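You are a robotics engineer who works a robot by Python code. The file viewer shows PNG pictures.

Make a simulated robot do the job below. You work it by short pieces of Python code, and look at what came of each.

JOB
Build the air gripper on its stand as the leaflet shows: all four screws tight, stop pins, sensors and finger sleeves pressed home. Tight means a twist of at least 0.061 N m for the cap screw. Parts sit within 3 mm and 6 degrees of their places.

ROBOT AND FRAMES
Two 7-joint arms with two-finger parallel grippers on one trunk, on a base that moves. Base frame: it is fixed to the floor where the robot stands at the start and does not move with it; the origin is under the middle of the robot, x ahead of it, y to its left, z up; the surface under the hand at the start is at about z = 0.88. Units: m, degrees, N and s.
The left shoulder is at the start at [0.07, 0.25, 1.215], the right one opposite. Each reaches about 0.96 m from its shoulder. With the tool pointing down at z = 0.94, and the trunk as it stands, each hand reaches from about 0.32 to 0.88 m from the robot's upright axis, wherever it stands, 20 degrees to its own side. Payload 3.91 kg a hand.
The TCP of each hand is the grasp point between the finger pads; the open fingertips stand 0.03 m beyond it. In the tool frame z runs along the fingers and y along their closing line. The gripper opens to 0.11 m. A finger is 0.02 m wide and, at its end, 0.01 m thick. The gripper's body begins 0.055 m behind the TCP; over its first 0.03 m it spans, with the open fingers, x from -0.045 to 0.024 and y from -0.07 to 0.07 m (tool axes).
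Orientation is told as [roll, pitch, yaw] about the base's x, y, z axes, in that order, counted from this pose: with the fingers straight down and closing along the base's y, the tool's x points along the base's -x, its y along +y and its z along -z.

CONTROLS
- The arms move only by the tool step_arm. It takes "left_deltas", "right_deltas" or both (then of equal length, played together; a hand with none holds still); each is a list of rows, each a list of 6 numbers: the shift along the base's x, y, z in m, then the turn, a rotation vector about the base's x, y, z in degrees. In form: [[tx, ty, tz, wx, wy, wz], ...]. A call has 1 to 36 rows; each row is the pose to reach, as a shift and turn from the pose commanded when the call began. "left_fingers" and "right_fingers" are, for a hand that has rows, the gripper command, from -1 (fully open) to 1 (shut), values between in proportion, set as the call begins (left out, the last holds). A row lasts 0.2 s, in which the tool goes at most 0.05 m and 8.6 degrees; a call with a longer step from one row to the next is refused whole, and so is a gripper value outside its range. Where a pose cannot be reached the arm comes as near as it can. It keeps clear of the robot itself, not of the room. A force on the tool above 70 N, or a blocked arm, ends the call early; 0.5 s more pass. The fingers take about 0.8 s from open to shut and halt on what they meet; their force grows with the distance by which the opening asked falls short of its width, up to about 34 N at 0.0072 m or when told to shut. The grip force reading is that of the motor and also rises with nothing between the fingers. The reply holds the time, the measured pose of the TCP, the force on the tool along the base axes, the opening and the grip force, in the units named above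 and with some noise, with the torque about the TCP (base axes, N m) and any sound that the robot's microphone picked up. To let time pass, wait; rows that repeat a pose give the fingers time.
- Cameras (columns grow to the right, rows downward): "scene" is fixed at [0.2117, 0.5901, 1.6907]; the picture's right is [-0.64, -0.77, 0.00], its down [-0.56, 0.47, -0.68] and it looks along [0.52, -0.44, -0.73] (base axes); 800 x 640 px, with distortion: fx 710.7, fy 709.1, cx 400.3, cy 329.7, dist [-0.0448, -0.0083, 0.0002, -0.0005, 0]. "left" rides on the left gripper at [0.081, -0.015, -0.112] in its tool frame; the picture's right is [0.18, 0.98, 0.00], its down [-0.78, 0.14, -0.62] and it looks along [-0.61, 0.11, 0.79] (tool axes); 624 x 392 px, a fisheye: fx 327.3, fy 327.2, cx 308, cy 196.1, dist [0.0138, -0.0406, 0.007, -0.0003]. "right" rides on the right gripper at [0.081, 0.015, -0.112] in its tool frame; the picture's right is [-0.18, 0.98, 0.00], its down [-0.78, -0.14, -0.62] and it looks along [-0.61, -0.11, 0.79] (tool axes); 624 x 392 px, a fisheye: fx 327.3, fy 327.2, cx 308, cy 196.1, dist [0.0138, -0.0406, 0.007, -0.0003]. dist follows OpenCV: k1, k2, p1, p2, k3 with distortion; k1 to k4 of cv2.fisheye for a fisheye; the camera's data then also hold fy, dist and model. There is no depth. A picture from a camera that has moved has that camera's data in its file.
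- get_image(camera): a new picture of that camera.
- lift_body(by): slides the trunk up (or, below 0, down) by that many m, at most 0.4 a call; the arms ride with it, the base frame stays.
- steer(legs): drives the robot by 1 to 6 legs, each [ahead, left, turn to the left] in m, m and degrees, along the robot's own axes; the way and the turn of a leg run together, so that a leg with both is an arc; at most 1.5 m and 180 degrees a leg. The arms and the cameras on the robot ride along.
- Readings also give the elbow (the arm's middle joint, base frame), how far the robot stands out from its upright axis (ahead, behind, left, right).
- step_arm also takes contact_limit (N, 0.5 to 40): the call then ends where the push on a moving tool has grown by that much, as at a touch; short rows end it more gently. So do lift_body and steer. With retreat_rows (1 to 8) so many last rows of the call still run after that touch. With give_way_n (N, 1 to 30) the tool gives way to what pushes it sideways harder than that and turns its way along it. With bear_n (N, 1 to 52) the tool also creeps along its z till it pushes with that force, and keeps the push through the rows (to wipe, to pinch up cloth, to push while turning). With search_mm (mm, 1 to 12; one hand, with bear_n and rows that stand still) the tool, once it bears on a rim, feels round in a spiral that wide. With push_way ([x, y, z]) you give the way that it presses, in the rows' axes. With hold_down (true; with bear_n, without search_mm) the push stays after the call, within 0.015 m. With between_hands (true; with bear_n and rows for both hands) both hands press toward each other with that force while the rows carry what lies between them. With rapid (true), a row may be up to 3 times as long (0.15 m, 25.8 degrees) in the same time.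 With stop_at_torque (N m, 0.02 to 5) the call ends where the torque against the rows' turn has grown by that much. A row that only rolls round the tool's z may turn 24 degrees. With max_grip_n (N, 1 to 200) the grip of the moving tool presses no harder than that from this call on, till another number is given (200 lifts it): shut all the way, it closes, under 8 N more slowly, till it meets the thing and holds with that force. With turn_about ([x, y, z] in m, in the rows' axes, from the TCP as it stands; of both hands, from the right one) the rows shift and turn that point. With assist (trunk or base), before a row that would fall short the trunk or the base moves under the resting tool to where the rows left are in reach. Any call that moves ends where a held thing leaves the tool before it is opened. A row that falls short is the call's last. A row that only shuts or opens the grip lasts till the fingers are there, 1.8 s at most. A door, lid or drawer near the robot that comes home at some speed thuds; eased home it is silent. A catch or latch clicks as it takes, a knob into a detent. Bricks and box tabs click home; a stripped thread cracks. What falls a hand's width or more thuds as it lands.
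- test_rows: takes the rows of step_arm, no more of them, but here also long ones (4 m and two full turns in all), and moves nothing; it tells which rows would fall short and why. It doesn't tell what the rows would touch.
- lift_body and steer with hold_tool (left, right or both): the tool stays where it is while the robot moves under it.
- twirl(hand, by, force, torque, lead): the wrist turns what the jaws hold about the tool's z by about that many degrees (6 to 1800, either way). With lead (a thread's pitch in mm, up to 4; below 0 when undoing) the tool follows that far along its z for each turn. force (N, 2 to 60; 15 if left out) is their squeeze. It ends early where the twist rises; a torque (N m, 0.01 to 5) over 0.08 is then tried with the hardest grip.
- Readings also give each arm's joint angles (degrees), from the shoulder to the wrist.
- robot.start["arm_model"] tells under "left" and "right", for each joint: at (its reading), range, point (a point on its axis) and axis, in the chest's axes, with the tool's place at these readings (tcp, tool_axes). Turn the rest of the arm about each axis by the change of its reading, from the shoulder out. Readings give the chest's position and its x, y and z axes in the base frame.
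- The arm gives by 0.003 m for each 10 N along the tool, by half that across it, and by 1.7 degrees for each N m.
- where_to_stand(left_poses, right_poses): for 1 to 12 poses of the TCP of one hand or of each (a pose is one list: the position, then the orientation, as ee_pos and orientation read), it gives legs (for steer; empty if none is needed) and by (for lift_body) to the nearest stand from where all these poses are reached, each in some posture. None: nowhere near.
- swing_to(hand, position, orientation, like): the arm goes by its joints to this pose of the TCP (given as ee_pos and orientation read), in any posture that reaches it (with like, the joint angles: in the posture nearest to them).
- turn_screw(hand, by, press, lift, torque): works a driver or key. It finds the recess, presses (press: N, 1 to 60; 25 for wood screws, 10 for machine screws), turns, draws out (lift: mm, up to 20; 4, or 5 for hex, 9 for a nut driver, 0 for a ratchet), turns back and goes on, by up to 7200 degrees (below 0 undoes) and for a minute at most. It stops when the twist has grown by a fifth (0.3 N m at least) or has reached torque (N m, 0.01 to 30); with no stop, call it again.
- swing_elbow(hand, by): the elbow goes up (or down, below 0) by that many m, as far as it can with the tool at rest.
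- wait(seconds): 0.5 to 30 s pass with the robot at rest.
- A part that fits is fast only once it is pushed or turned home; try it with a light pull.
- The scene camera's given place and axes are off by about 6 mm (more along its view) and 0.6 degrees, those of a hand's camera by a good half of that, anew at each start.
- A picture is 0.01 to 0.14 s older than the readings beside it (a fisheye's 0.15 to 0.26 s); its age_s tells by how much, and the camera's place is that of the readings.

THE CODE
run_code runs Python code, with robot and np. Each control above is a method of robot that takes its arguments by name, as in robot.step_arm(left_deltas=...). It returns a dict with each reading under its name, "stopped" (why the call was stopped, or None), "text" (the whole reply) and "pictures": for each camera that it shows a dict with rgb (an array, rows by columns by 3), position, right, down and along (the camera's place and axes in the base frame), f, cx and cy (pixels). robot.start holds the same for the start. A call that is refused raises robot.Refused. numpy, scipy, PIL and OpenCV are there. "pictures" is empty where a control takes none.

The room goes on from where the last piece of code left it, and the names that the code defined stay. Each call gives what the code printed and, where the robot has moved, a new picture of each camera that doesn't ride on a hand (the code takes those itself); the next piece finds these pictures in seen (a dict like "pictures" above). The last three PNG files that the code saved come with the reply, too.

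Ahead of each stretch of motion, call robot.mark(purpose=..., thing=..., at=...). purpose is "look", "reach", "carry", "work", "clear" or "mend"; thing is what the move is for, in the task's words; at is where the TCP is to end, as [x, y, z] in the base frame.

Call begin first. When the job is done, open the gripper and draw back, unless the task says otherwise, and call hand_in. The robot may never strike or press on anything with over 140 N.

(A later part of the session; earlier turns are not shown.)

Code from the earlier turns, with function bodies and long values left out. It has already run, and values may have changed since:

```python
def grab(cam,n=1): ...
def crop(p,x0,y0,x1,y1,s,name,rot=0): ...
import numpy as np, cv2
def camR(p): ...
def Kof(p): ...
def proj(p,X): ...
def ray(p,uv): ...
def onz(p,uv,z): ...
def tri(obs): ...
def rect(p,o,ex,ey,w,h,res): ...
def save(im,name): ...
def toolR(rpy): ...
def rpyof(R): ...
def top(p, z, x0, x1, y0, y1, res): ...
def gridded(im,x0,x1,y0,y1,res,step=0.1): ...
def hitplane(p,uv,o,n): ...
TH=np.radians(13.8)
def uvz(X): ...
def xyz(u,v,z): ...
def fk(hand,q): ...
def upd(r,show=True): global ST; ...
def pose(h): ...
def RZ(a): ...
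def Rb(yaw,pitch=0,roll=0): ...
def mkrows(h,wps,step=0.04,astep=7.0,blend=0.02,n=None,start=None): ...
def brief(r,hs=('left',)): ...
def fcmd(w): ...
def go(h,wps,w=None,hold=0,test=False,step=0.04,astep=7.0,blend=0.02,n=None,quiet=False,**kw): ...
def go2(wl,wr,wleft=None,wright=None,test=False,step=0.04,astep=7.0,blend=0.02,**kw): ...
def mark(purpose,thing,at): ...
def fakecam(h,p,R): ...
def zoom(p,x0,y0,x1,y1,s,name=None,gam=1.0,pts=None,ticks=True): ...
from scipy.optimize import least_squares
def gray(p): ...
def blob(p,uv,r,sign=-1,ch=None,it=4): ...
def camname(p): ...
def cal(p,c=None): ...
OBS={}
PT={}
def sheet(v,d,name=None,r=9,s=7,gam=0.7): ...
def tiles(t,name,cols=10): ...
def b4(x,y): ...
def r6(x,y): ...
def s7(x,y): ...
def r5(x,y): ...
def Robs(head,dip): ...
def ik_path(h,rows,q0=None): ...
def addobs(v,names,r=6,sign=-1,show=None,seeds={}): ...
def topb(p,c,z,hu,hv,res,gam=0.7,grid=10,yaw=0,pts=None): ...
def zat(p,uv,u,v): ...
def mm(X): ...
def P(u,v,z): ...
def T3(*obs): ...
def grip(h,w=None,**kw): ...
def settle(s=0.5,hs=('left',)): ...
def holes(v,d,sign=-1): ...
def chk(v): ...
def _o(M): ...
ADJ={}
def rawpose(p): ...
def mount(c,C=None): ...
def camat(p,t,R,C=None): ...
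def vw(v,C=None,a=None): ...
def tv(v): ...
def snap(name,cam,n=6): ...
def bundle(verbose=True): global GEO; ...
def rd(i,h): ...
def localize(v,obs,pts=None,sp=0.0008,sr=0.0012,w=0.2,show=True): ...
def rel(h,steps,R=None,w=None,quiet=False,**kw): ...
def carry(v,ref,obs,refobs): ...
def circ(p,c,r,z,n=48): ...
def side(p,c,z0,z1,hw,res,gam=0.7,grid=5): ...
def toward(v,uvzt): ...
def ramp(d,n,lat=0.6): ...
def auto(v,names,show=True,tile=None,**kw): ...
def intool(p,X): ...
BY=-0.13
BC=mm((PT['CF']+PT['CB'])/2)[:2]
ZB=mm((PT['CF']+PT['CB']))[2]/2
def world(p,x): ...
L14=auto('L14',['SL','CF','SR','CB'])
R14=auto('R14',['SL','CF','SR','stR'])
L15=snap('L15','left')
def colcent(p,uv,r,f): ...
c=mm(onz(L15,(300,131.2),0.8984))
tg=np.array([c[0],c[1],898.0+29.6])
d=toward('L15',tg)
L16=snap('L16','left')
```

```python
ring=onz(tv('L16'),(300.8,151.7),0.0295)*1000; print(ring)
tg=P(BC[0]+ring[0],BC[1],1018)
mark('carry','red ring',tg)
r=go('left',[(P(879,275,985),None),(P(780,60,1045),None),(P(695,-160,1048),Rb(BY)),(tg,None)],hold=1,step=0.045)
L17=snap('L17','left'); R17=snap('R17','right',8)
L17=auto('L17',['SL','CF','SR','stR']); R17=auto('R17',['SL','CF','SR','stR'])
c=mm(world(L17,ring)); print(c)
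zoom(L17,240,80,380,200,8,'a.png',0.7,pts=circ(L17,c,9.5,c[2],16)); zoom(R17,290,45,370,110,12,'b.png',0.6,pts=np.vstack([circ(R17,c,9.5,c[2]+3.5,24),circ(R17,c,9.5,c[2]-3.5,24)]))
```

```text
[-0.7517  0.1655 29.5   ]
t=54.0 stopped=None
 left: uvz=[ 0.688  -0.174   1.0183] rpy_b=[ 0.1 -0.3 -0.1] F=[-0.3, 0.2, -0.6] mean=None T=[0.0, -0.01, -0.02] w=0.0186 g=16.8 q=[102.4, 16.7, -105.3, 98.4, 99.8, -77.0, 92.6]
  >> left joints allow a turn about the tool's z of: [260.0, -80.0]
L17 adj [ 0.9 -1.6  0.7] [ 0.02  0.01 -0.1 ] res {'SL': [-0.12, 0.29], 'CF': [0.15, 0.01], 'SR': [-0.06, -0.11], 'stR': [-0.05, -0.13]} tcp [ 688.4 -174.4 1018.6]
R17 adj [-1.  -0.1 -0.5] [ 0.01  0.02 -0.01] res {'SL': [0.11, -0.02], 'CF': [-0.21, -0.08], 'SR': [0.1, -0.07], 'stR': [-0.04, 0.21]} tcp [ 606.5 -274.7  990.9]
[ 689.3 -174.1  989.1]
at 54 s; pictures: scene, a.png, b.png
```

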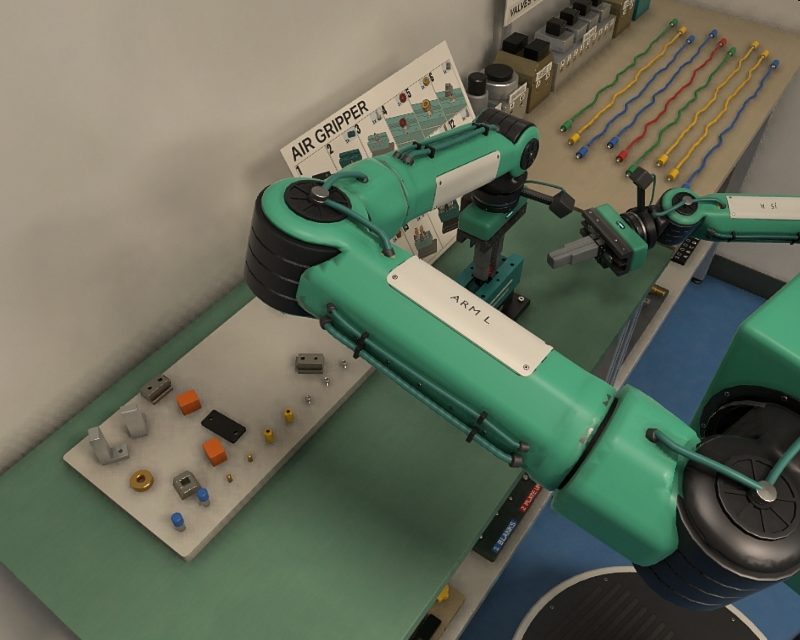

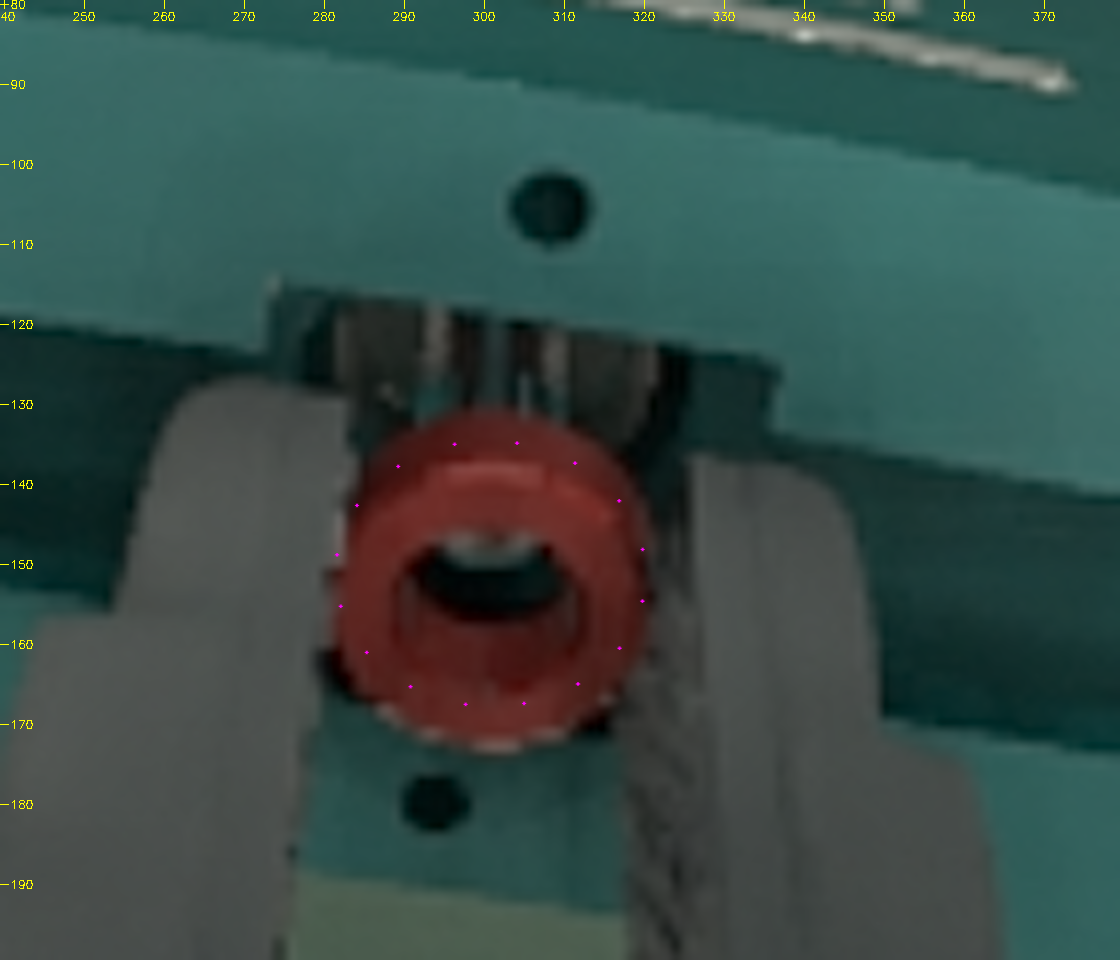

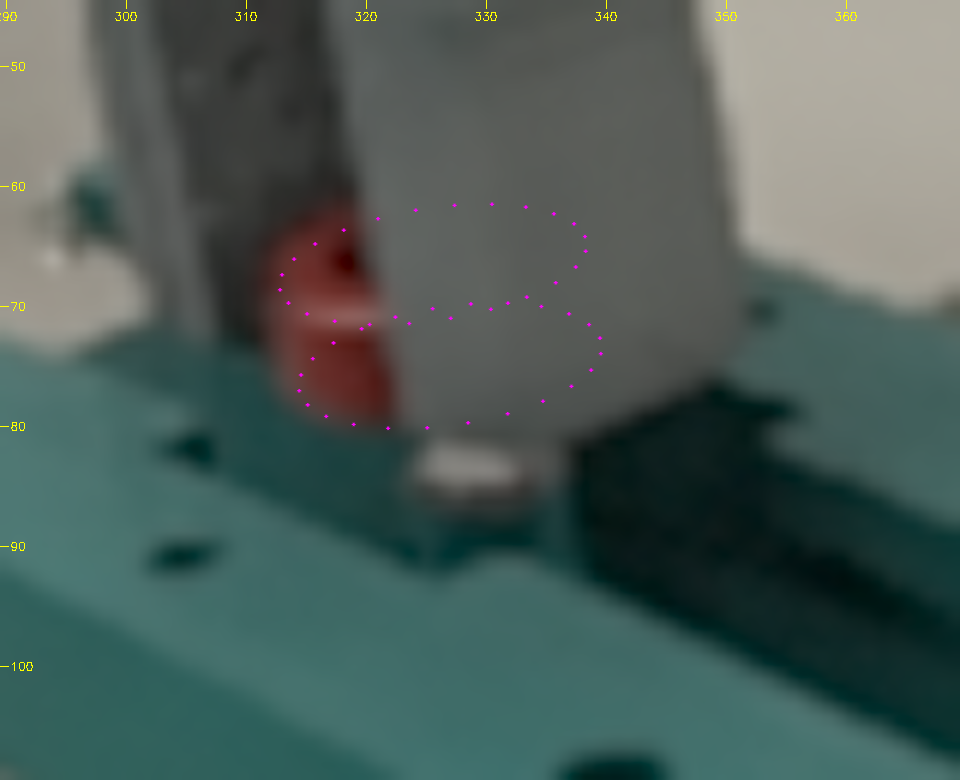

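```python
r=rel('left',[(2.1,0.1,-z) for z in (1.5,3.5,5.5,7,8,8.6,8.6)],contact_limit=3)
L18=snap('L18','left'); R18=snap('R18','right',8)
L18=auto('L18',['SL','CF','SR','CB']); R18=auto('R18',['SL','CF','SR','stR'])
zoom(L18,260,110,340,190,10,'a.png',0.7,pts=circ(L18,(690.6,-174.1),3.5,979.3,16)); zoom(R18,290,45,370,110,12,'b.png',0.6,pts=np.vstack([circ(R18,(690.6,-174.1),10,985,24)]))
```

```text
t=55.8 stopped=stopped in row 6 (left hand): the force on the tool changed by as much as was asked; the commanded pose now lies on the row's line, as far along as the tool got
 left: uvz=[ 0.6919 -0.1748  1.0121] rpy_b=[ 0.1 -0.3 -0.1] F=[0.0, 0.2, 0.0] mean=None T=[-0.02, -0.06, -0.02] w=0.0186 g=17.3 q=[101.7, 16.6, -105.6, 97.7, 99.2, -76.8, 92.2]
  >> left joints allow a turn about the tool's z of: [260.0, -80.0]
  >> stopped in row 6 (left hand): the force on the tool changed by as much as was asked; the commanded pose now lies on the row's line, as far along as the tool got
L18 adj [0.5 0.8 0.7] [ 0.03 -0.03 -0.12] res {'SL': [-0.08, 0.1], 'CF': [0.14, -0.08], 'SR': [0.15, -0.22], 'CB': [-0.27, 0.28]} tcp [ 691.7 -173.6 1012.2]
R18 adj [-0.9 -0.  -0.6] [ 0.01  0.02 -0.  ] res {'SL': [0.03, -0.02], 'CF': [-0.1, -0.07], 'SR': [0.13, -0.05], 'stR': [-0.09, 0.17]} tcp [ 606.7 -274.6  990.7]
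at 56 s; pictures: scene, a.png, b.png
```

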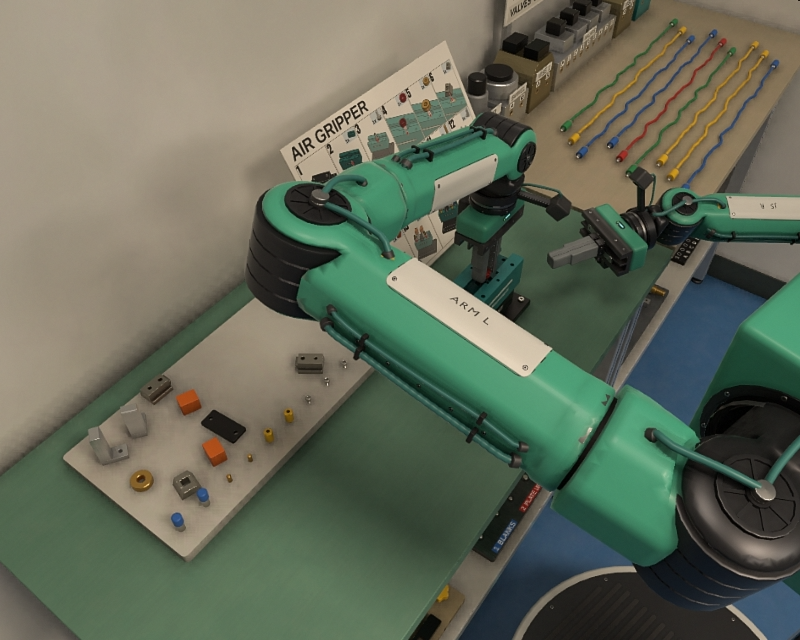

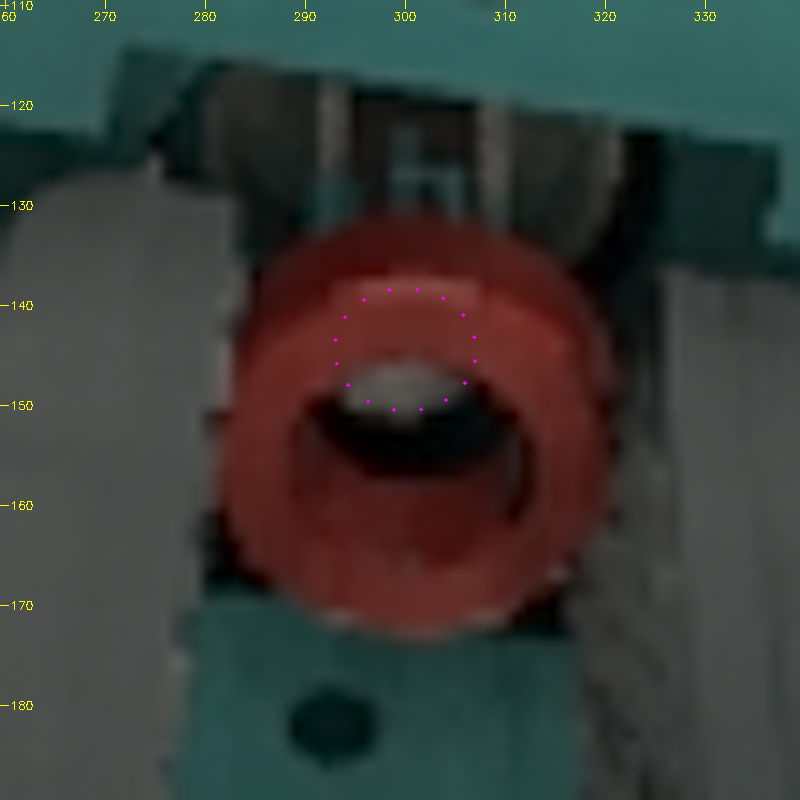

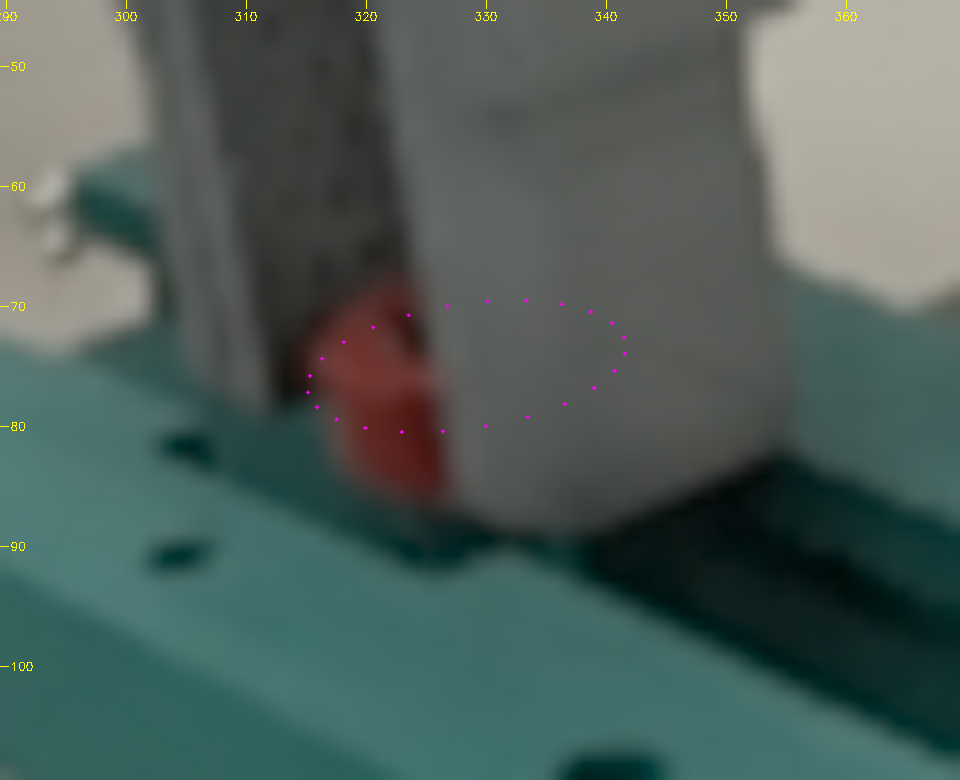

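```python
r=rel('left',[(-1.0,-0.5,-0.6),(-1.0,-0.5,-1.4),(-1.0,-0.5,-1.4)])
L18=snap('L18','left'); R18=snap('R18','right',8)
L18=auto('L18',['SL','CF','SR','CB']); R18=auto('R18',['SL','CF','SR','stR'])
zoom(L18,260,110,340,190,10,'a.png',0.7,pts=circ(L18,(690.6,-174.1),3.5,979.3,16)); zoom(R18,290,45,370,110,12,'b.png',0.6,pts=np.vstack([circ(R18,(690.6,-174.1),10,985,24)]))
```

```text
t=56.5 stopped=None
 left: uvz=[ 0.691  -0.1747  1.0115] rpy_b=[ 0.1 -0.3 -0.1] F=[-0.1, 0.4, -0.2] mean=None T=[0.02, -0.02, 0.0] w=0.0186 g=17.1 q=[101.6, 16.6, -105.6, 98.0, 99.1, -76.7, 92.4]
  >> left joints allow a turn about the tool's z of: [260.0, -80.0]
L18 adj [0.6 0.3 0.7] [ 0.01 -0.02 -0.07] res {'SL': [-0.06, 0.07], 'CF': [0.16, -0.1], 'SR': [0.1, -0.09], 'CB': [-0.26, 0.19]} tcp [ 690.8 -173.3 1012.1]
R18 adj [-0.7  0.4 -0.5] [ 0.04  0.01 -0.05] res {'SL': [0.39, -0.63], 'CF': [-0.19, 0.16], 'SR': [-0.07, 0.04], 'stR': [-0.03, 0.11]} tcp [ 606.7 -274.3  990.9]
at 57 s; pictures: scene, a.png, b.png
```

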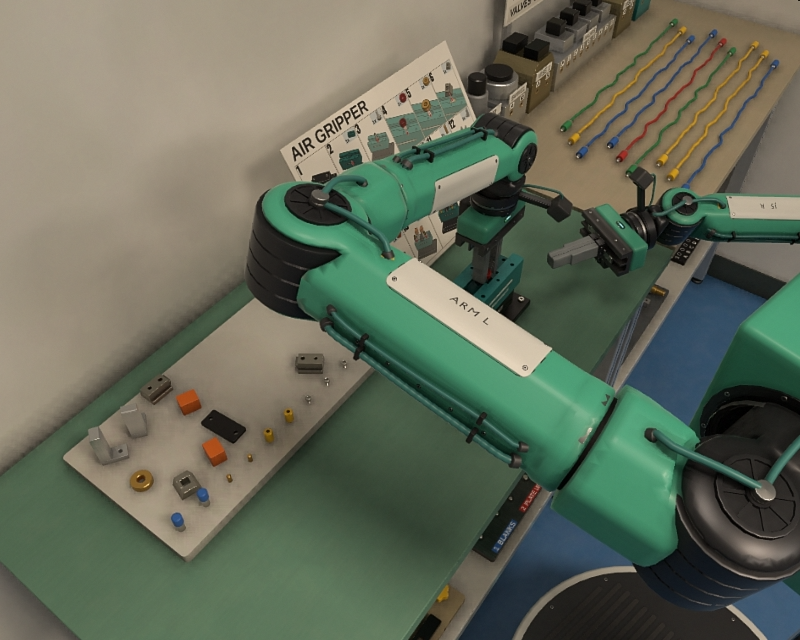

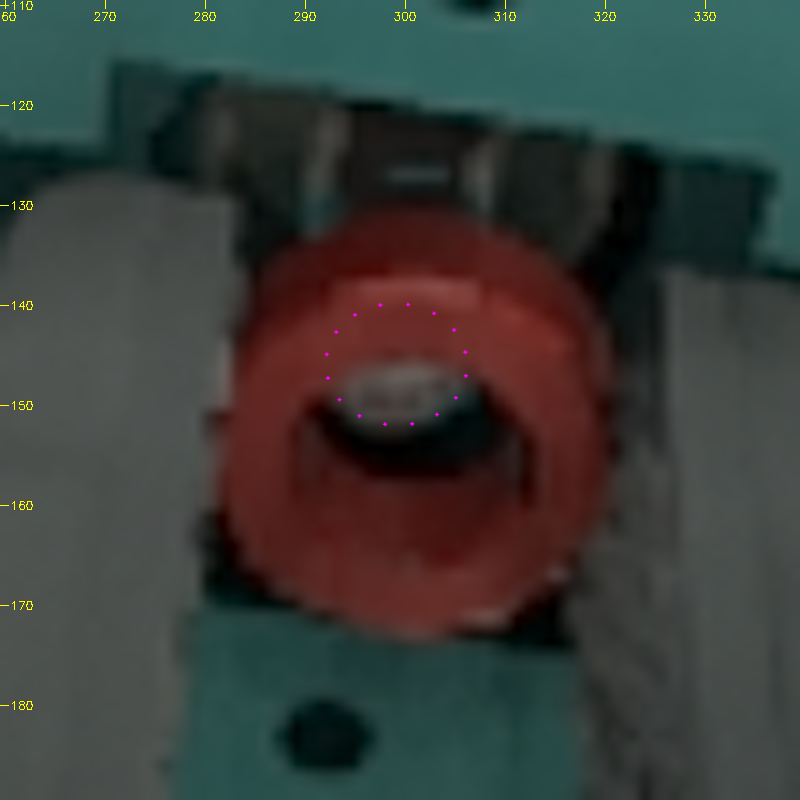

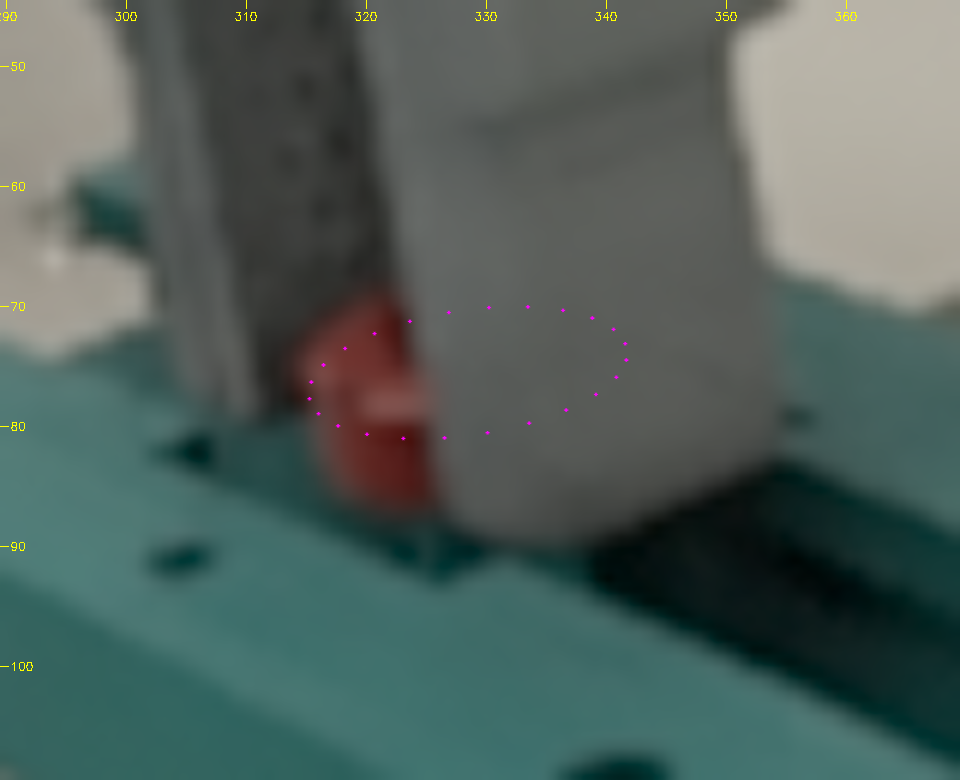

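```python
r=rel('left',[(-0.1,-0.9,-1.4),(-0.1,-0.9,-1.6),(-0.1,-0.9,-1.6)])
L18=snap('L18','left'); L18=auto('L18',['SL','CF','SR','CB'])
a=zoom(L18,260,110,340,190,8,None,0.7,pts=circ(L18,(690.6,-174.1),3.5,979.3,16))
t=mm(L18['T'][0])
if abs(t[0]-690.6)<0.8 and abs(t[1]+0.2+174.1)<0.7:
    mark('clear','red ring',P(690.5,-174.3,1016))
    r=rel('left',[(0,0,0),(0,0,0),(0,0,0),(0,0,2),(0,0,5)],w=0.040)
    L19=snap('L19','left'); R19=snap('R19','right',8)
    save(np.hstack([a,zoom(L19,260,100,340,180,8,None,0.6)]),'a.png'); zoom(R19,290,45,370,110,12,'b.png',0.6)
else: save(a,'a.png')
```

```text
t=57.2 stopped=None
 left: uvz=[ 0.6905 -0.1752  1.0081] rpy_b=[ 0.1 -0.3 -0.1] F=[-0.4, 0.5, -0.2] mean=None T=[-0.01, -0.03, 0.01] w=0.0186 g=16.9 q=[101.5, 16.5, -105.7, 97.8, 99.0, -76.6, 92.4]
  >> left joints allow a turn about the tool's z of: [260.0, -80.0]
L18 adj [-0.1  0.4  0.4] [ 0.03 -0.   -0.12] res {'SL': [-0.03, 0.25], 'CF': [0.13, -0.06], 'SR': [0.03, -0.17], 'CB': [-0.17, 0.02]} tcp [ 690.2 -174.  1009.2]
t=63.5 stopped=None
 left: uvz=[ 0.6893 -0.1738  1.0105] rpy_b=[ 0.2  0.  -0.3] F=[-2.0, 0.3, -10.0] mean=None T=[-0.05, 0.19, 0.04] w=0.0243 g=0.0 q=[101.5, 16.6, -105.5, 97.9, 99.3, -76.8, 92.4]
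  >> left joints allow a turn about the tool's z of: [260.0, -80.0]
at 70 s; pictures: scene, a.png, b.png
```

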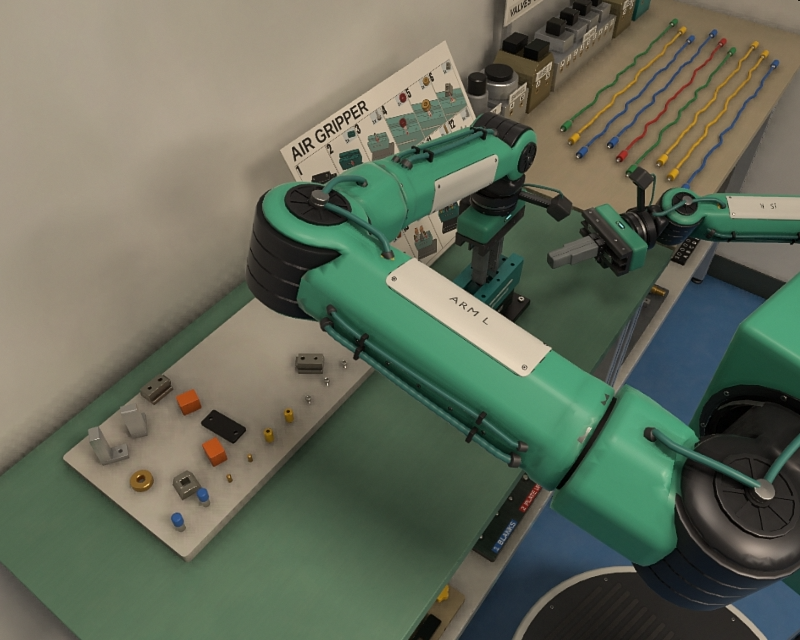

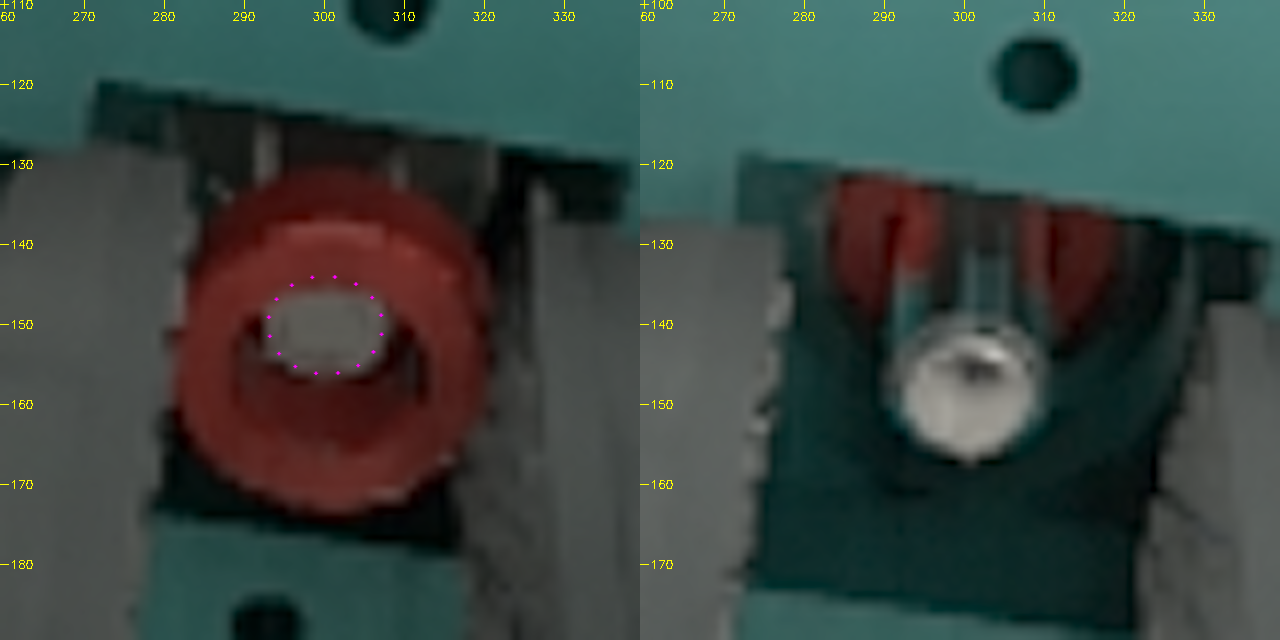

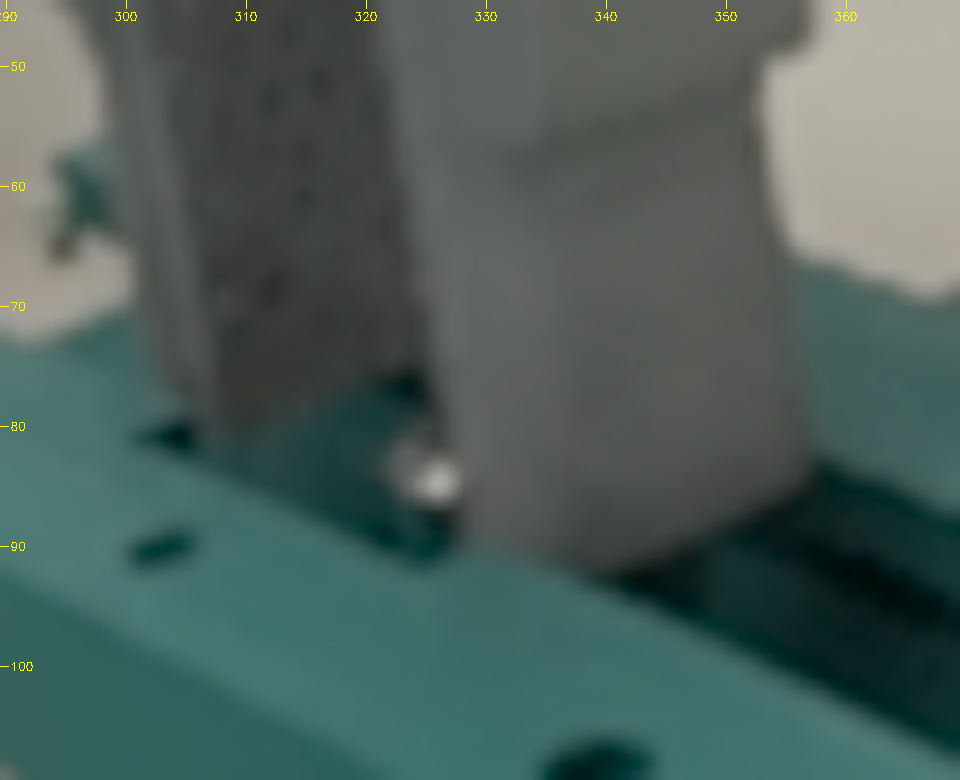

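```python
mark('mend','gripper body',P(690,-174,1020))
r=rel('left',[(0,0,-3),(0,0,-3.5),(0,0,-3.5)],w=0.019)
if abs(r['left_ft_force'][2])<4 and r['left_width']<0.022:
    r=rel('left',[(0,0,3),(0,0,8),(0,0,13),(0,0,14),(0,0,14)],contact_limit=5)
L19=snap('L19','left'); R19=snap('R19','right',8)
L19=auto('L19',['SL','CF','SR','CB','stR']); 
for n,s in dict(boltFR=(361,230),boltBR=(426,183)).items(): print(n,blob(R19,s,3)-OBS[n]['R10'])
for n,rr in dict(SL=6,CF=5.5,SR=7,stR=6.5).items(): print(n,blob(R19,OBS[n]['R10'],rr)-OBS[n]['R10'])
zoom(L19,240,80,380,200,8,'a.png',0.6)
```

```text
t=71.4 stopped=None
 left: uvz=[ 0.6897 -0.1744  1.0104] rpy_b=[ 0.  -0.2 -0.2] F=[-0.2, -0.2, 0.2] mean=None T=[-0.04, 0.0, 0.02] w=0.0191 g=0.1 q=[101.4, 16.6, -105.4, 97.9, 99.0, -76.6, 92.4]
  >> left joints allow a turn about the tool's z of: [260.0, -80.0]
t=72.8 stopped=None
 left: uvz=[ 0.6903 -0.1759  1.0236] rpy_b=[ 0.  -0.1 -0.2] F=[0.2, -0.2, 0.7] mean=None T=[-0.03, -0.02, -0.03] w=0.0191 g=0.1 q=[102.3, 16.9, -104.5, 97.9, 100.0, -77.8, 92.1]
  >> left joints allow a turn about the tool's z of: [260.0, -80.0]
L19 adj [0.4 0.6 0.3] [ 0.02  0.   -0.22] res {'SL': [-0.02, 0.23], 'CF': [0.19, 0.09], 'SR': [0.19, -0.21], 'CB': [-0.27, -0.07], 'stR': [-0.16, -0.01]} tcp [ 690.2 -174.5 1023.9]
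boltFR [-0.9189 -1.4461]
boltBR [-0.6933 -1.028 ]
SL [-0.129 -0.704]
CF [ 0.0953 -0.9821]
SR [-0.0652 -1.5122]
stR [-0.0721 -1.665 ]
at 73 s; pictures: scene, a.png
```

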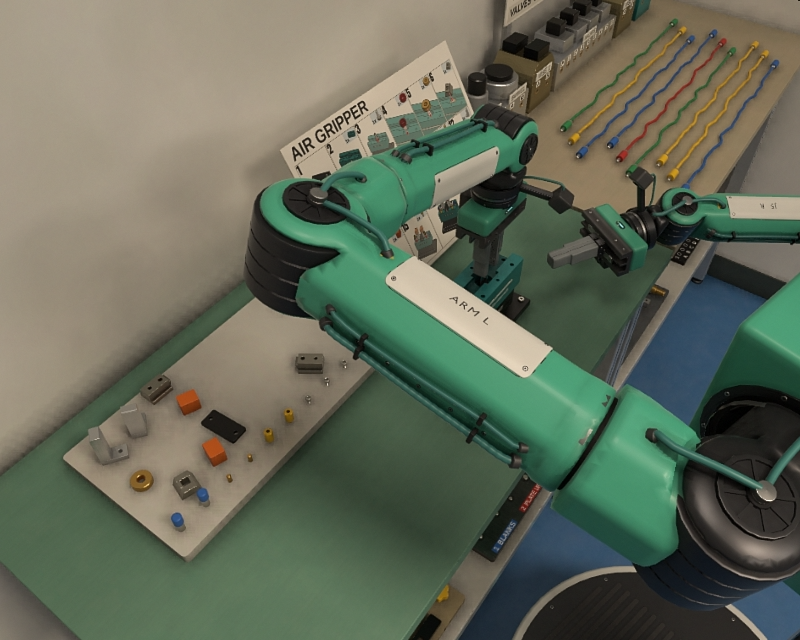

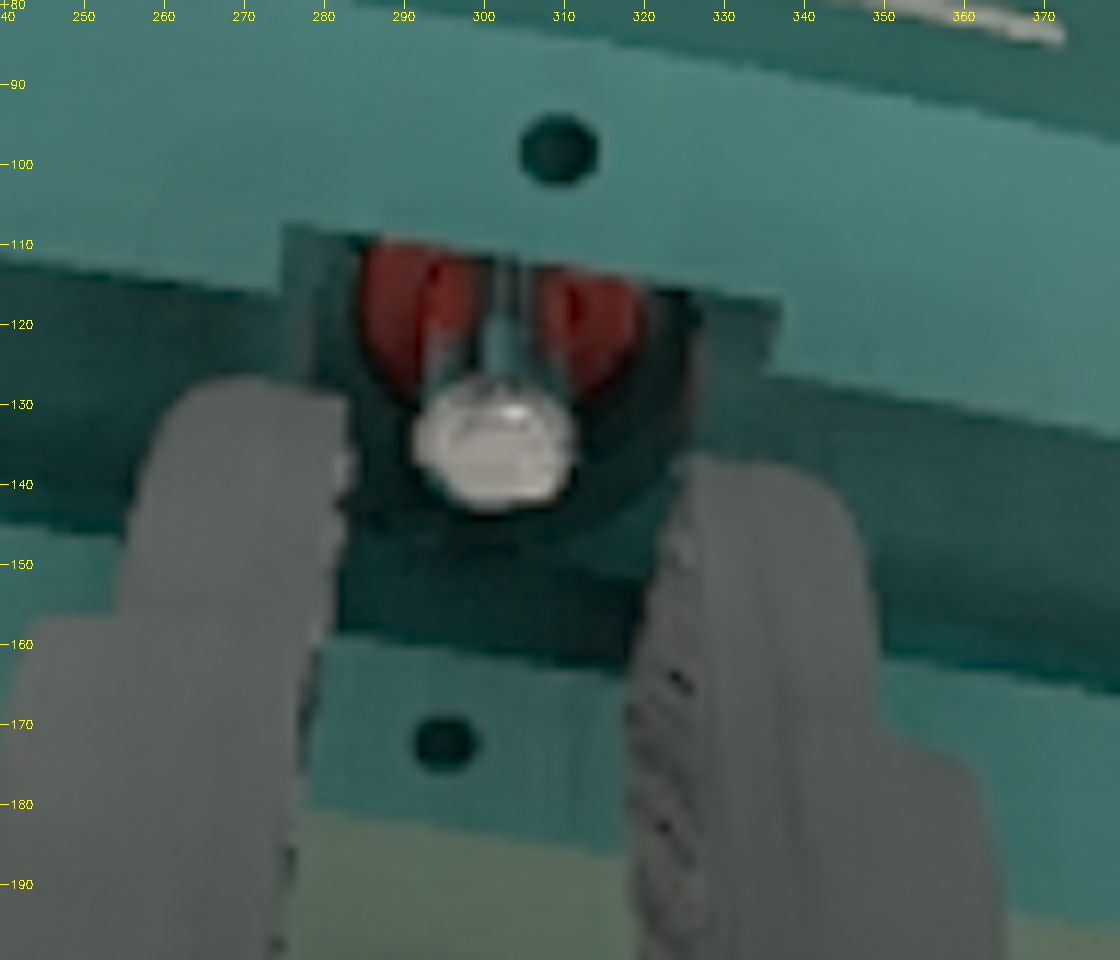

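```python
def localize(v,obs,pts=None,sp=0.0009,sr=(0.0012,0.0012,0.004),w=0.2,show=True):
    pts=PT if pts is None else pts
    X=np.array([pts[n] for n in obs]); uv=np.array(list(obs.values()))
    f=lambda a: np.r_[((proj(vw(v,None,a),X)-uv)/w).ravel(),a[:3]/sp,a[3:]/np.array(sr)]
    s=least_squares(f,np.zeros(6),x_scale=0.001,loss='soft_l1',f_scale=2); ADJ[v]=s.x
    q=vw(v)
    if show: print(v,'adj',mm(s.x[:3]),np.degrees(uvz(s.x[3:])).round(2),'res',dict(zip(obs,(proj(q,X)-uv).round(2).tolist())),'tcp',mm(q['T'][0]),'rpy',rpyof(RZ(-np.degrees(TH))@q['T'][1]).round(2))
    return q
print('rod',mm(onz(L19,(300.8,136.5),0.9793)))
tg=P(883.3,339.7,952)
mark('reach','brass bush',tg)
r=go('left',[(P(694,-165,1048),None),(P(770,40,1045),None),(P(872,322,995),Rb(0)),(tg,None)],hold=1,step=0.045,w=0.042)
L20=snap('L20','left')
zoom(L20,60,0,560,260,3,'a.png',0.8)
zoom(L20,265,95,340,165,12,'b.png',0.8)
```

```text
rod [ 690.6 -174.7  979.3]
t=77.1 stopped=None
 left: uvz=[0.8836 0.3401 0.9536] rpy_b=[ 0.  -0.1 -0.2] F=[-0.5, 0.3, -0.6] mean=None T=[0.01, 0.0, 0.0] w=0.0423 g=0.0 q=[98.9, 65.2, -112.9, 80.3, 96.2, -75.9, 27.2]
  >> left joints allow a turn about the tool's z of: [200.0, -140.0]
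at 77 s; pictures: scene, a.png, b.png
```

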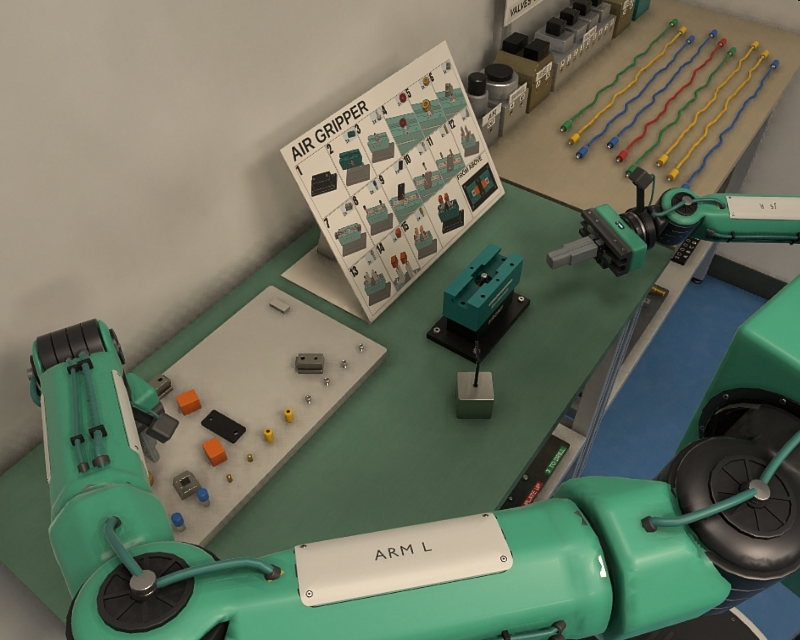

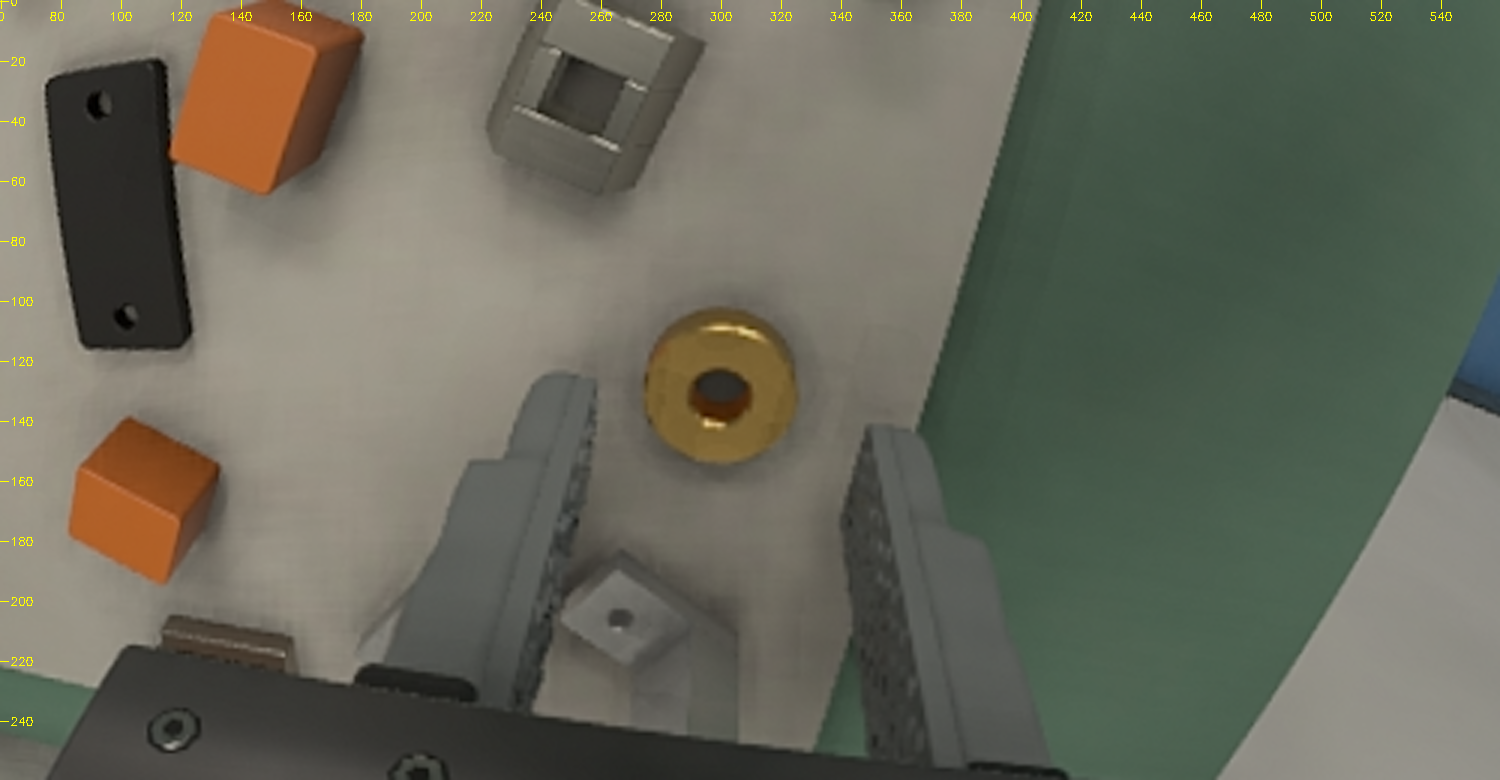

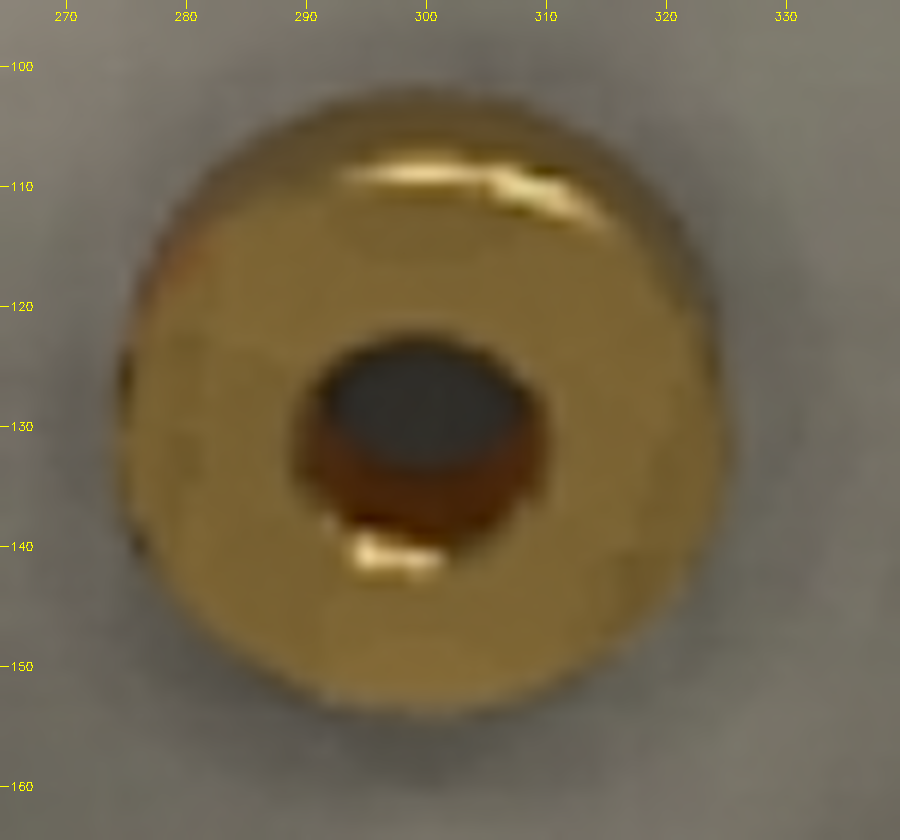

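```python
c=mm(onz(L20,(299.7,128.1),0.8993)); tg=np.array([c[0],c[1],899.0+29.6]); d=toward('L20',tg); print(c,mm(L20['T'][0]),d)
mark('reach','brass bush',P(*tg))
r=rel('left',ramp(d,4),R=Rb(0))
r=grip('left',max_grip_n=20)
L21=snap('L21','left'); zoom(L21,250,110,350,195,8,'c.png',0.8)
assert 0.025<r['left_width']<0.030
tg=P(690.6,-174.4,1019)
mark('carry','brass bush',tg)
r=go('left',[(P(882,338,985),None),(P(780,70,1045),None),(P(695,-160,1048),Rb(0.1)),(tg,None)],hold=1,step=0.045)
L22=snap('L22','left'); R22=snap('R22','right',8)
L22=auto('L22',['SL','CF','SR','stR']); R22=auto('R22',['SL','CF','SR','stR'])
zoom(L22,250,100,350,195,10,'a.png',0.7); zoom(R22,290,45,370,110,12,'b.png',0.6)
```

```text
[883.4 339.8 899.3] [882.9 340.9 953.5] [  0.5  -1.1 -24.9]
t=78.2 stopped=None
 left: uvz=[0.8844 0.3392 0.9281] rpy_b=[ 0.  -0.1 -0.2] F=[-0.1, -0.1, -0.8] mean=None T=[-0.01, -0.02, 0.01] w=0.0423 g=0.1 q=[96.1, 64.4, -112.8, 79.3, 95.9, -73.2, 27.1]
  >> left joints allow a turn about the tool's z of: [200.0, -140.0]
t=79.2 stopped=None
 left: uvz=[0.8846 0.3397 0.9279] rpy_b=[-0.1  0.2  0.1] F=[-0.7, 0.0, -0.4] mean=[-0.05, -0.19, -0.06] T=[0.03, -0.01, 0.01] w=0.0269 g=19.7 q=[96.0, 64.4, -112.8, 79.1, 96.0, -73.4, 27.3]
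  >> left joints allow a turn about the tool's z of: [200.0, -140.0]
t=83.4 stopped=None
 left: uvz=[ 0.6897 -0.1745  1.0185] rpy_b=[0.3 0.1 0.2] F=[-0.4, 0.2, 0.0] mean=None T=[-0.01, -0.01, 0.02] w=0.0269 g=19.3 q=[102.1, 16.6, -105.0, 97.8, 100.0, -77.4, 92.5]
  >> left joints allow a turn about the tool's z of: [260.0, -80.0]
L22 adj [-0.7 -1.6  0.3] [ 0.    0.01 -0.31] res {'SL': [-0.01, 0.07], 'CF': [0.05, -0.04], 'SR': [-0.06, 0.03], 'stR': [-0.01, -0.09]} tcp [ 689.2 -175.4 1018.6] rpy [ 0.21  0.09 -0.04]
R22 adj [-1.8  1.2 -1. ] [ 0.06  0.02 -0.83] res {'SL': [0.56, -2.4], 'CF': [-0.74, 0.18], 'SR': [0.21, 0.09], 'stR': [-0.22, 0.1]} tcp [ 605.5 -273.6  990.6] rpy [  -0.44   84.18 -124.  ]
at 83 s; pictures: scene, c.png, a.png, b.png
```

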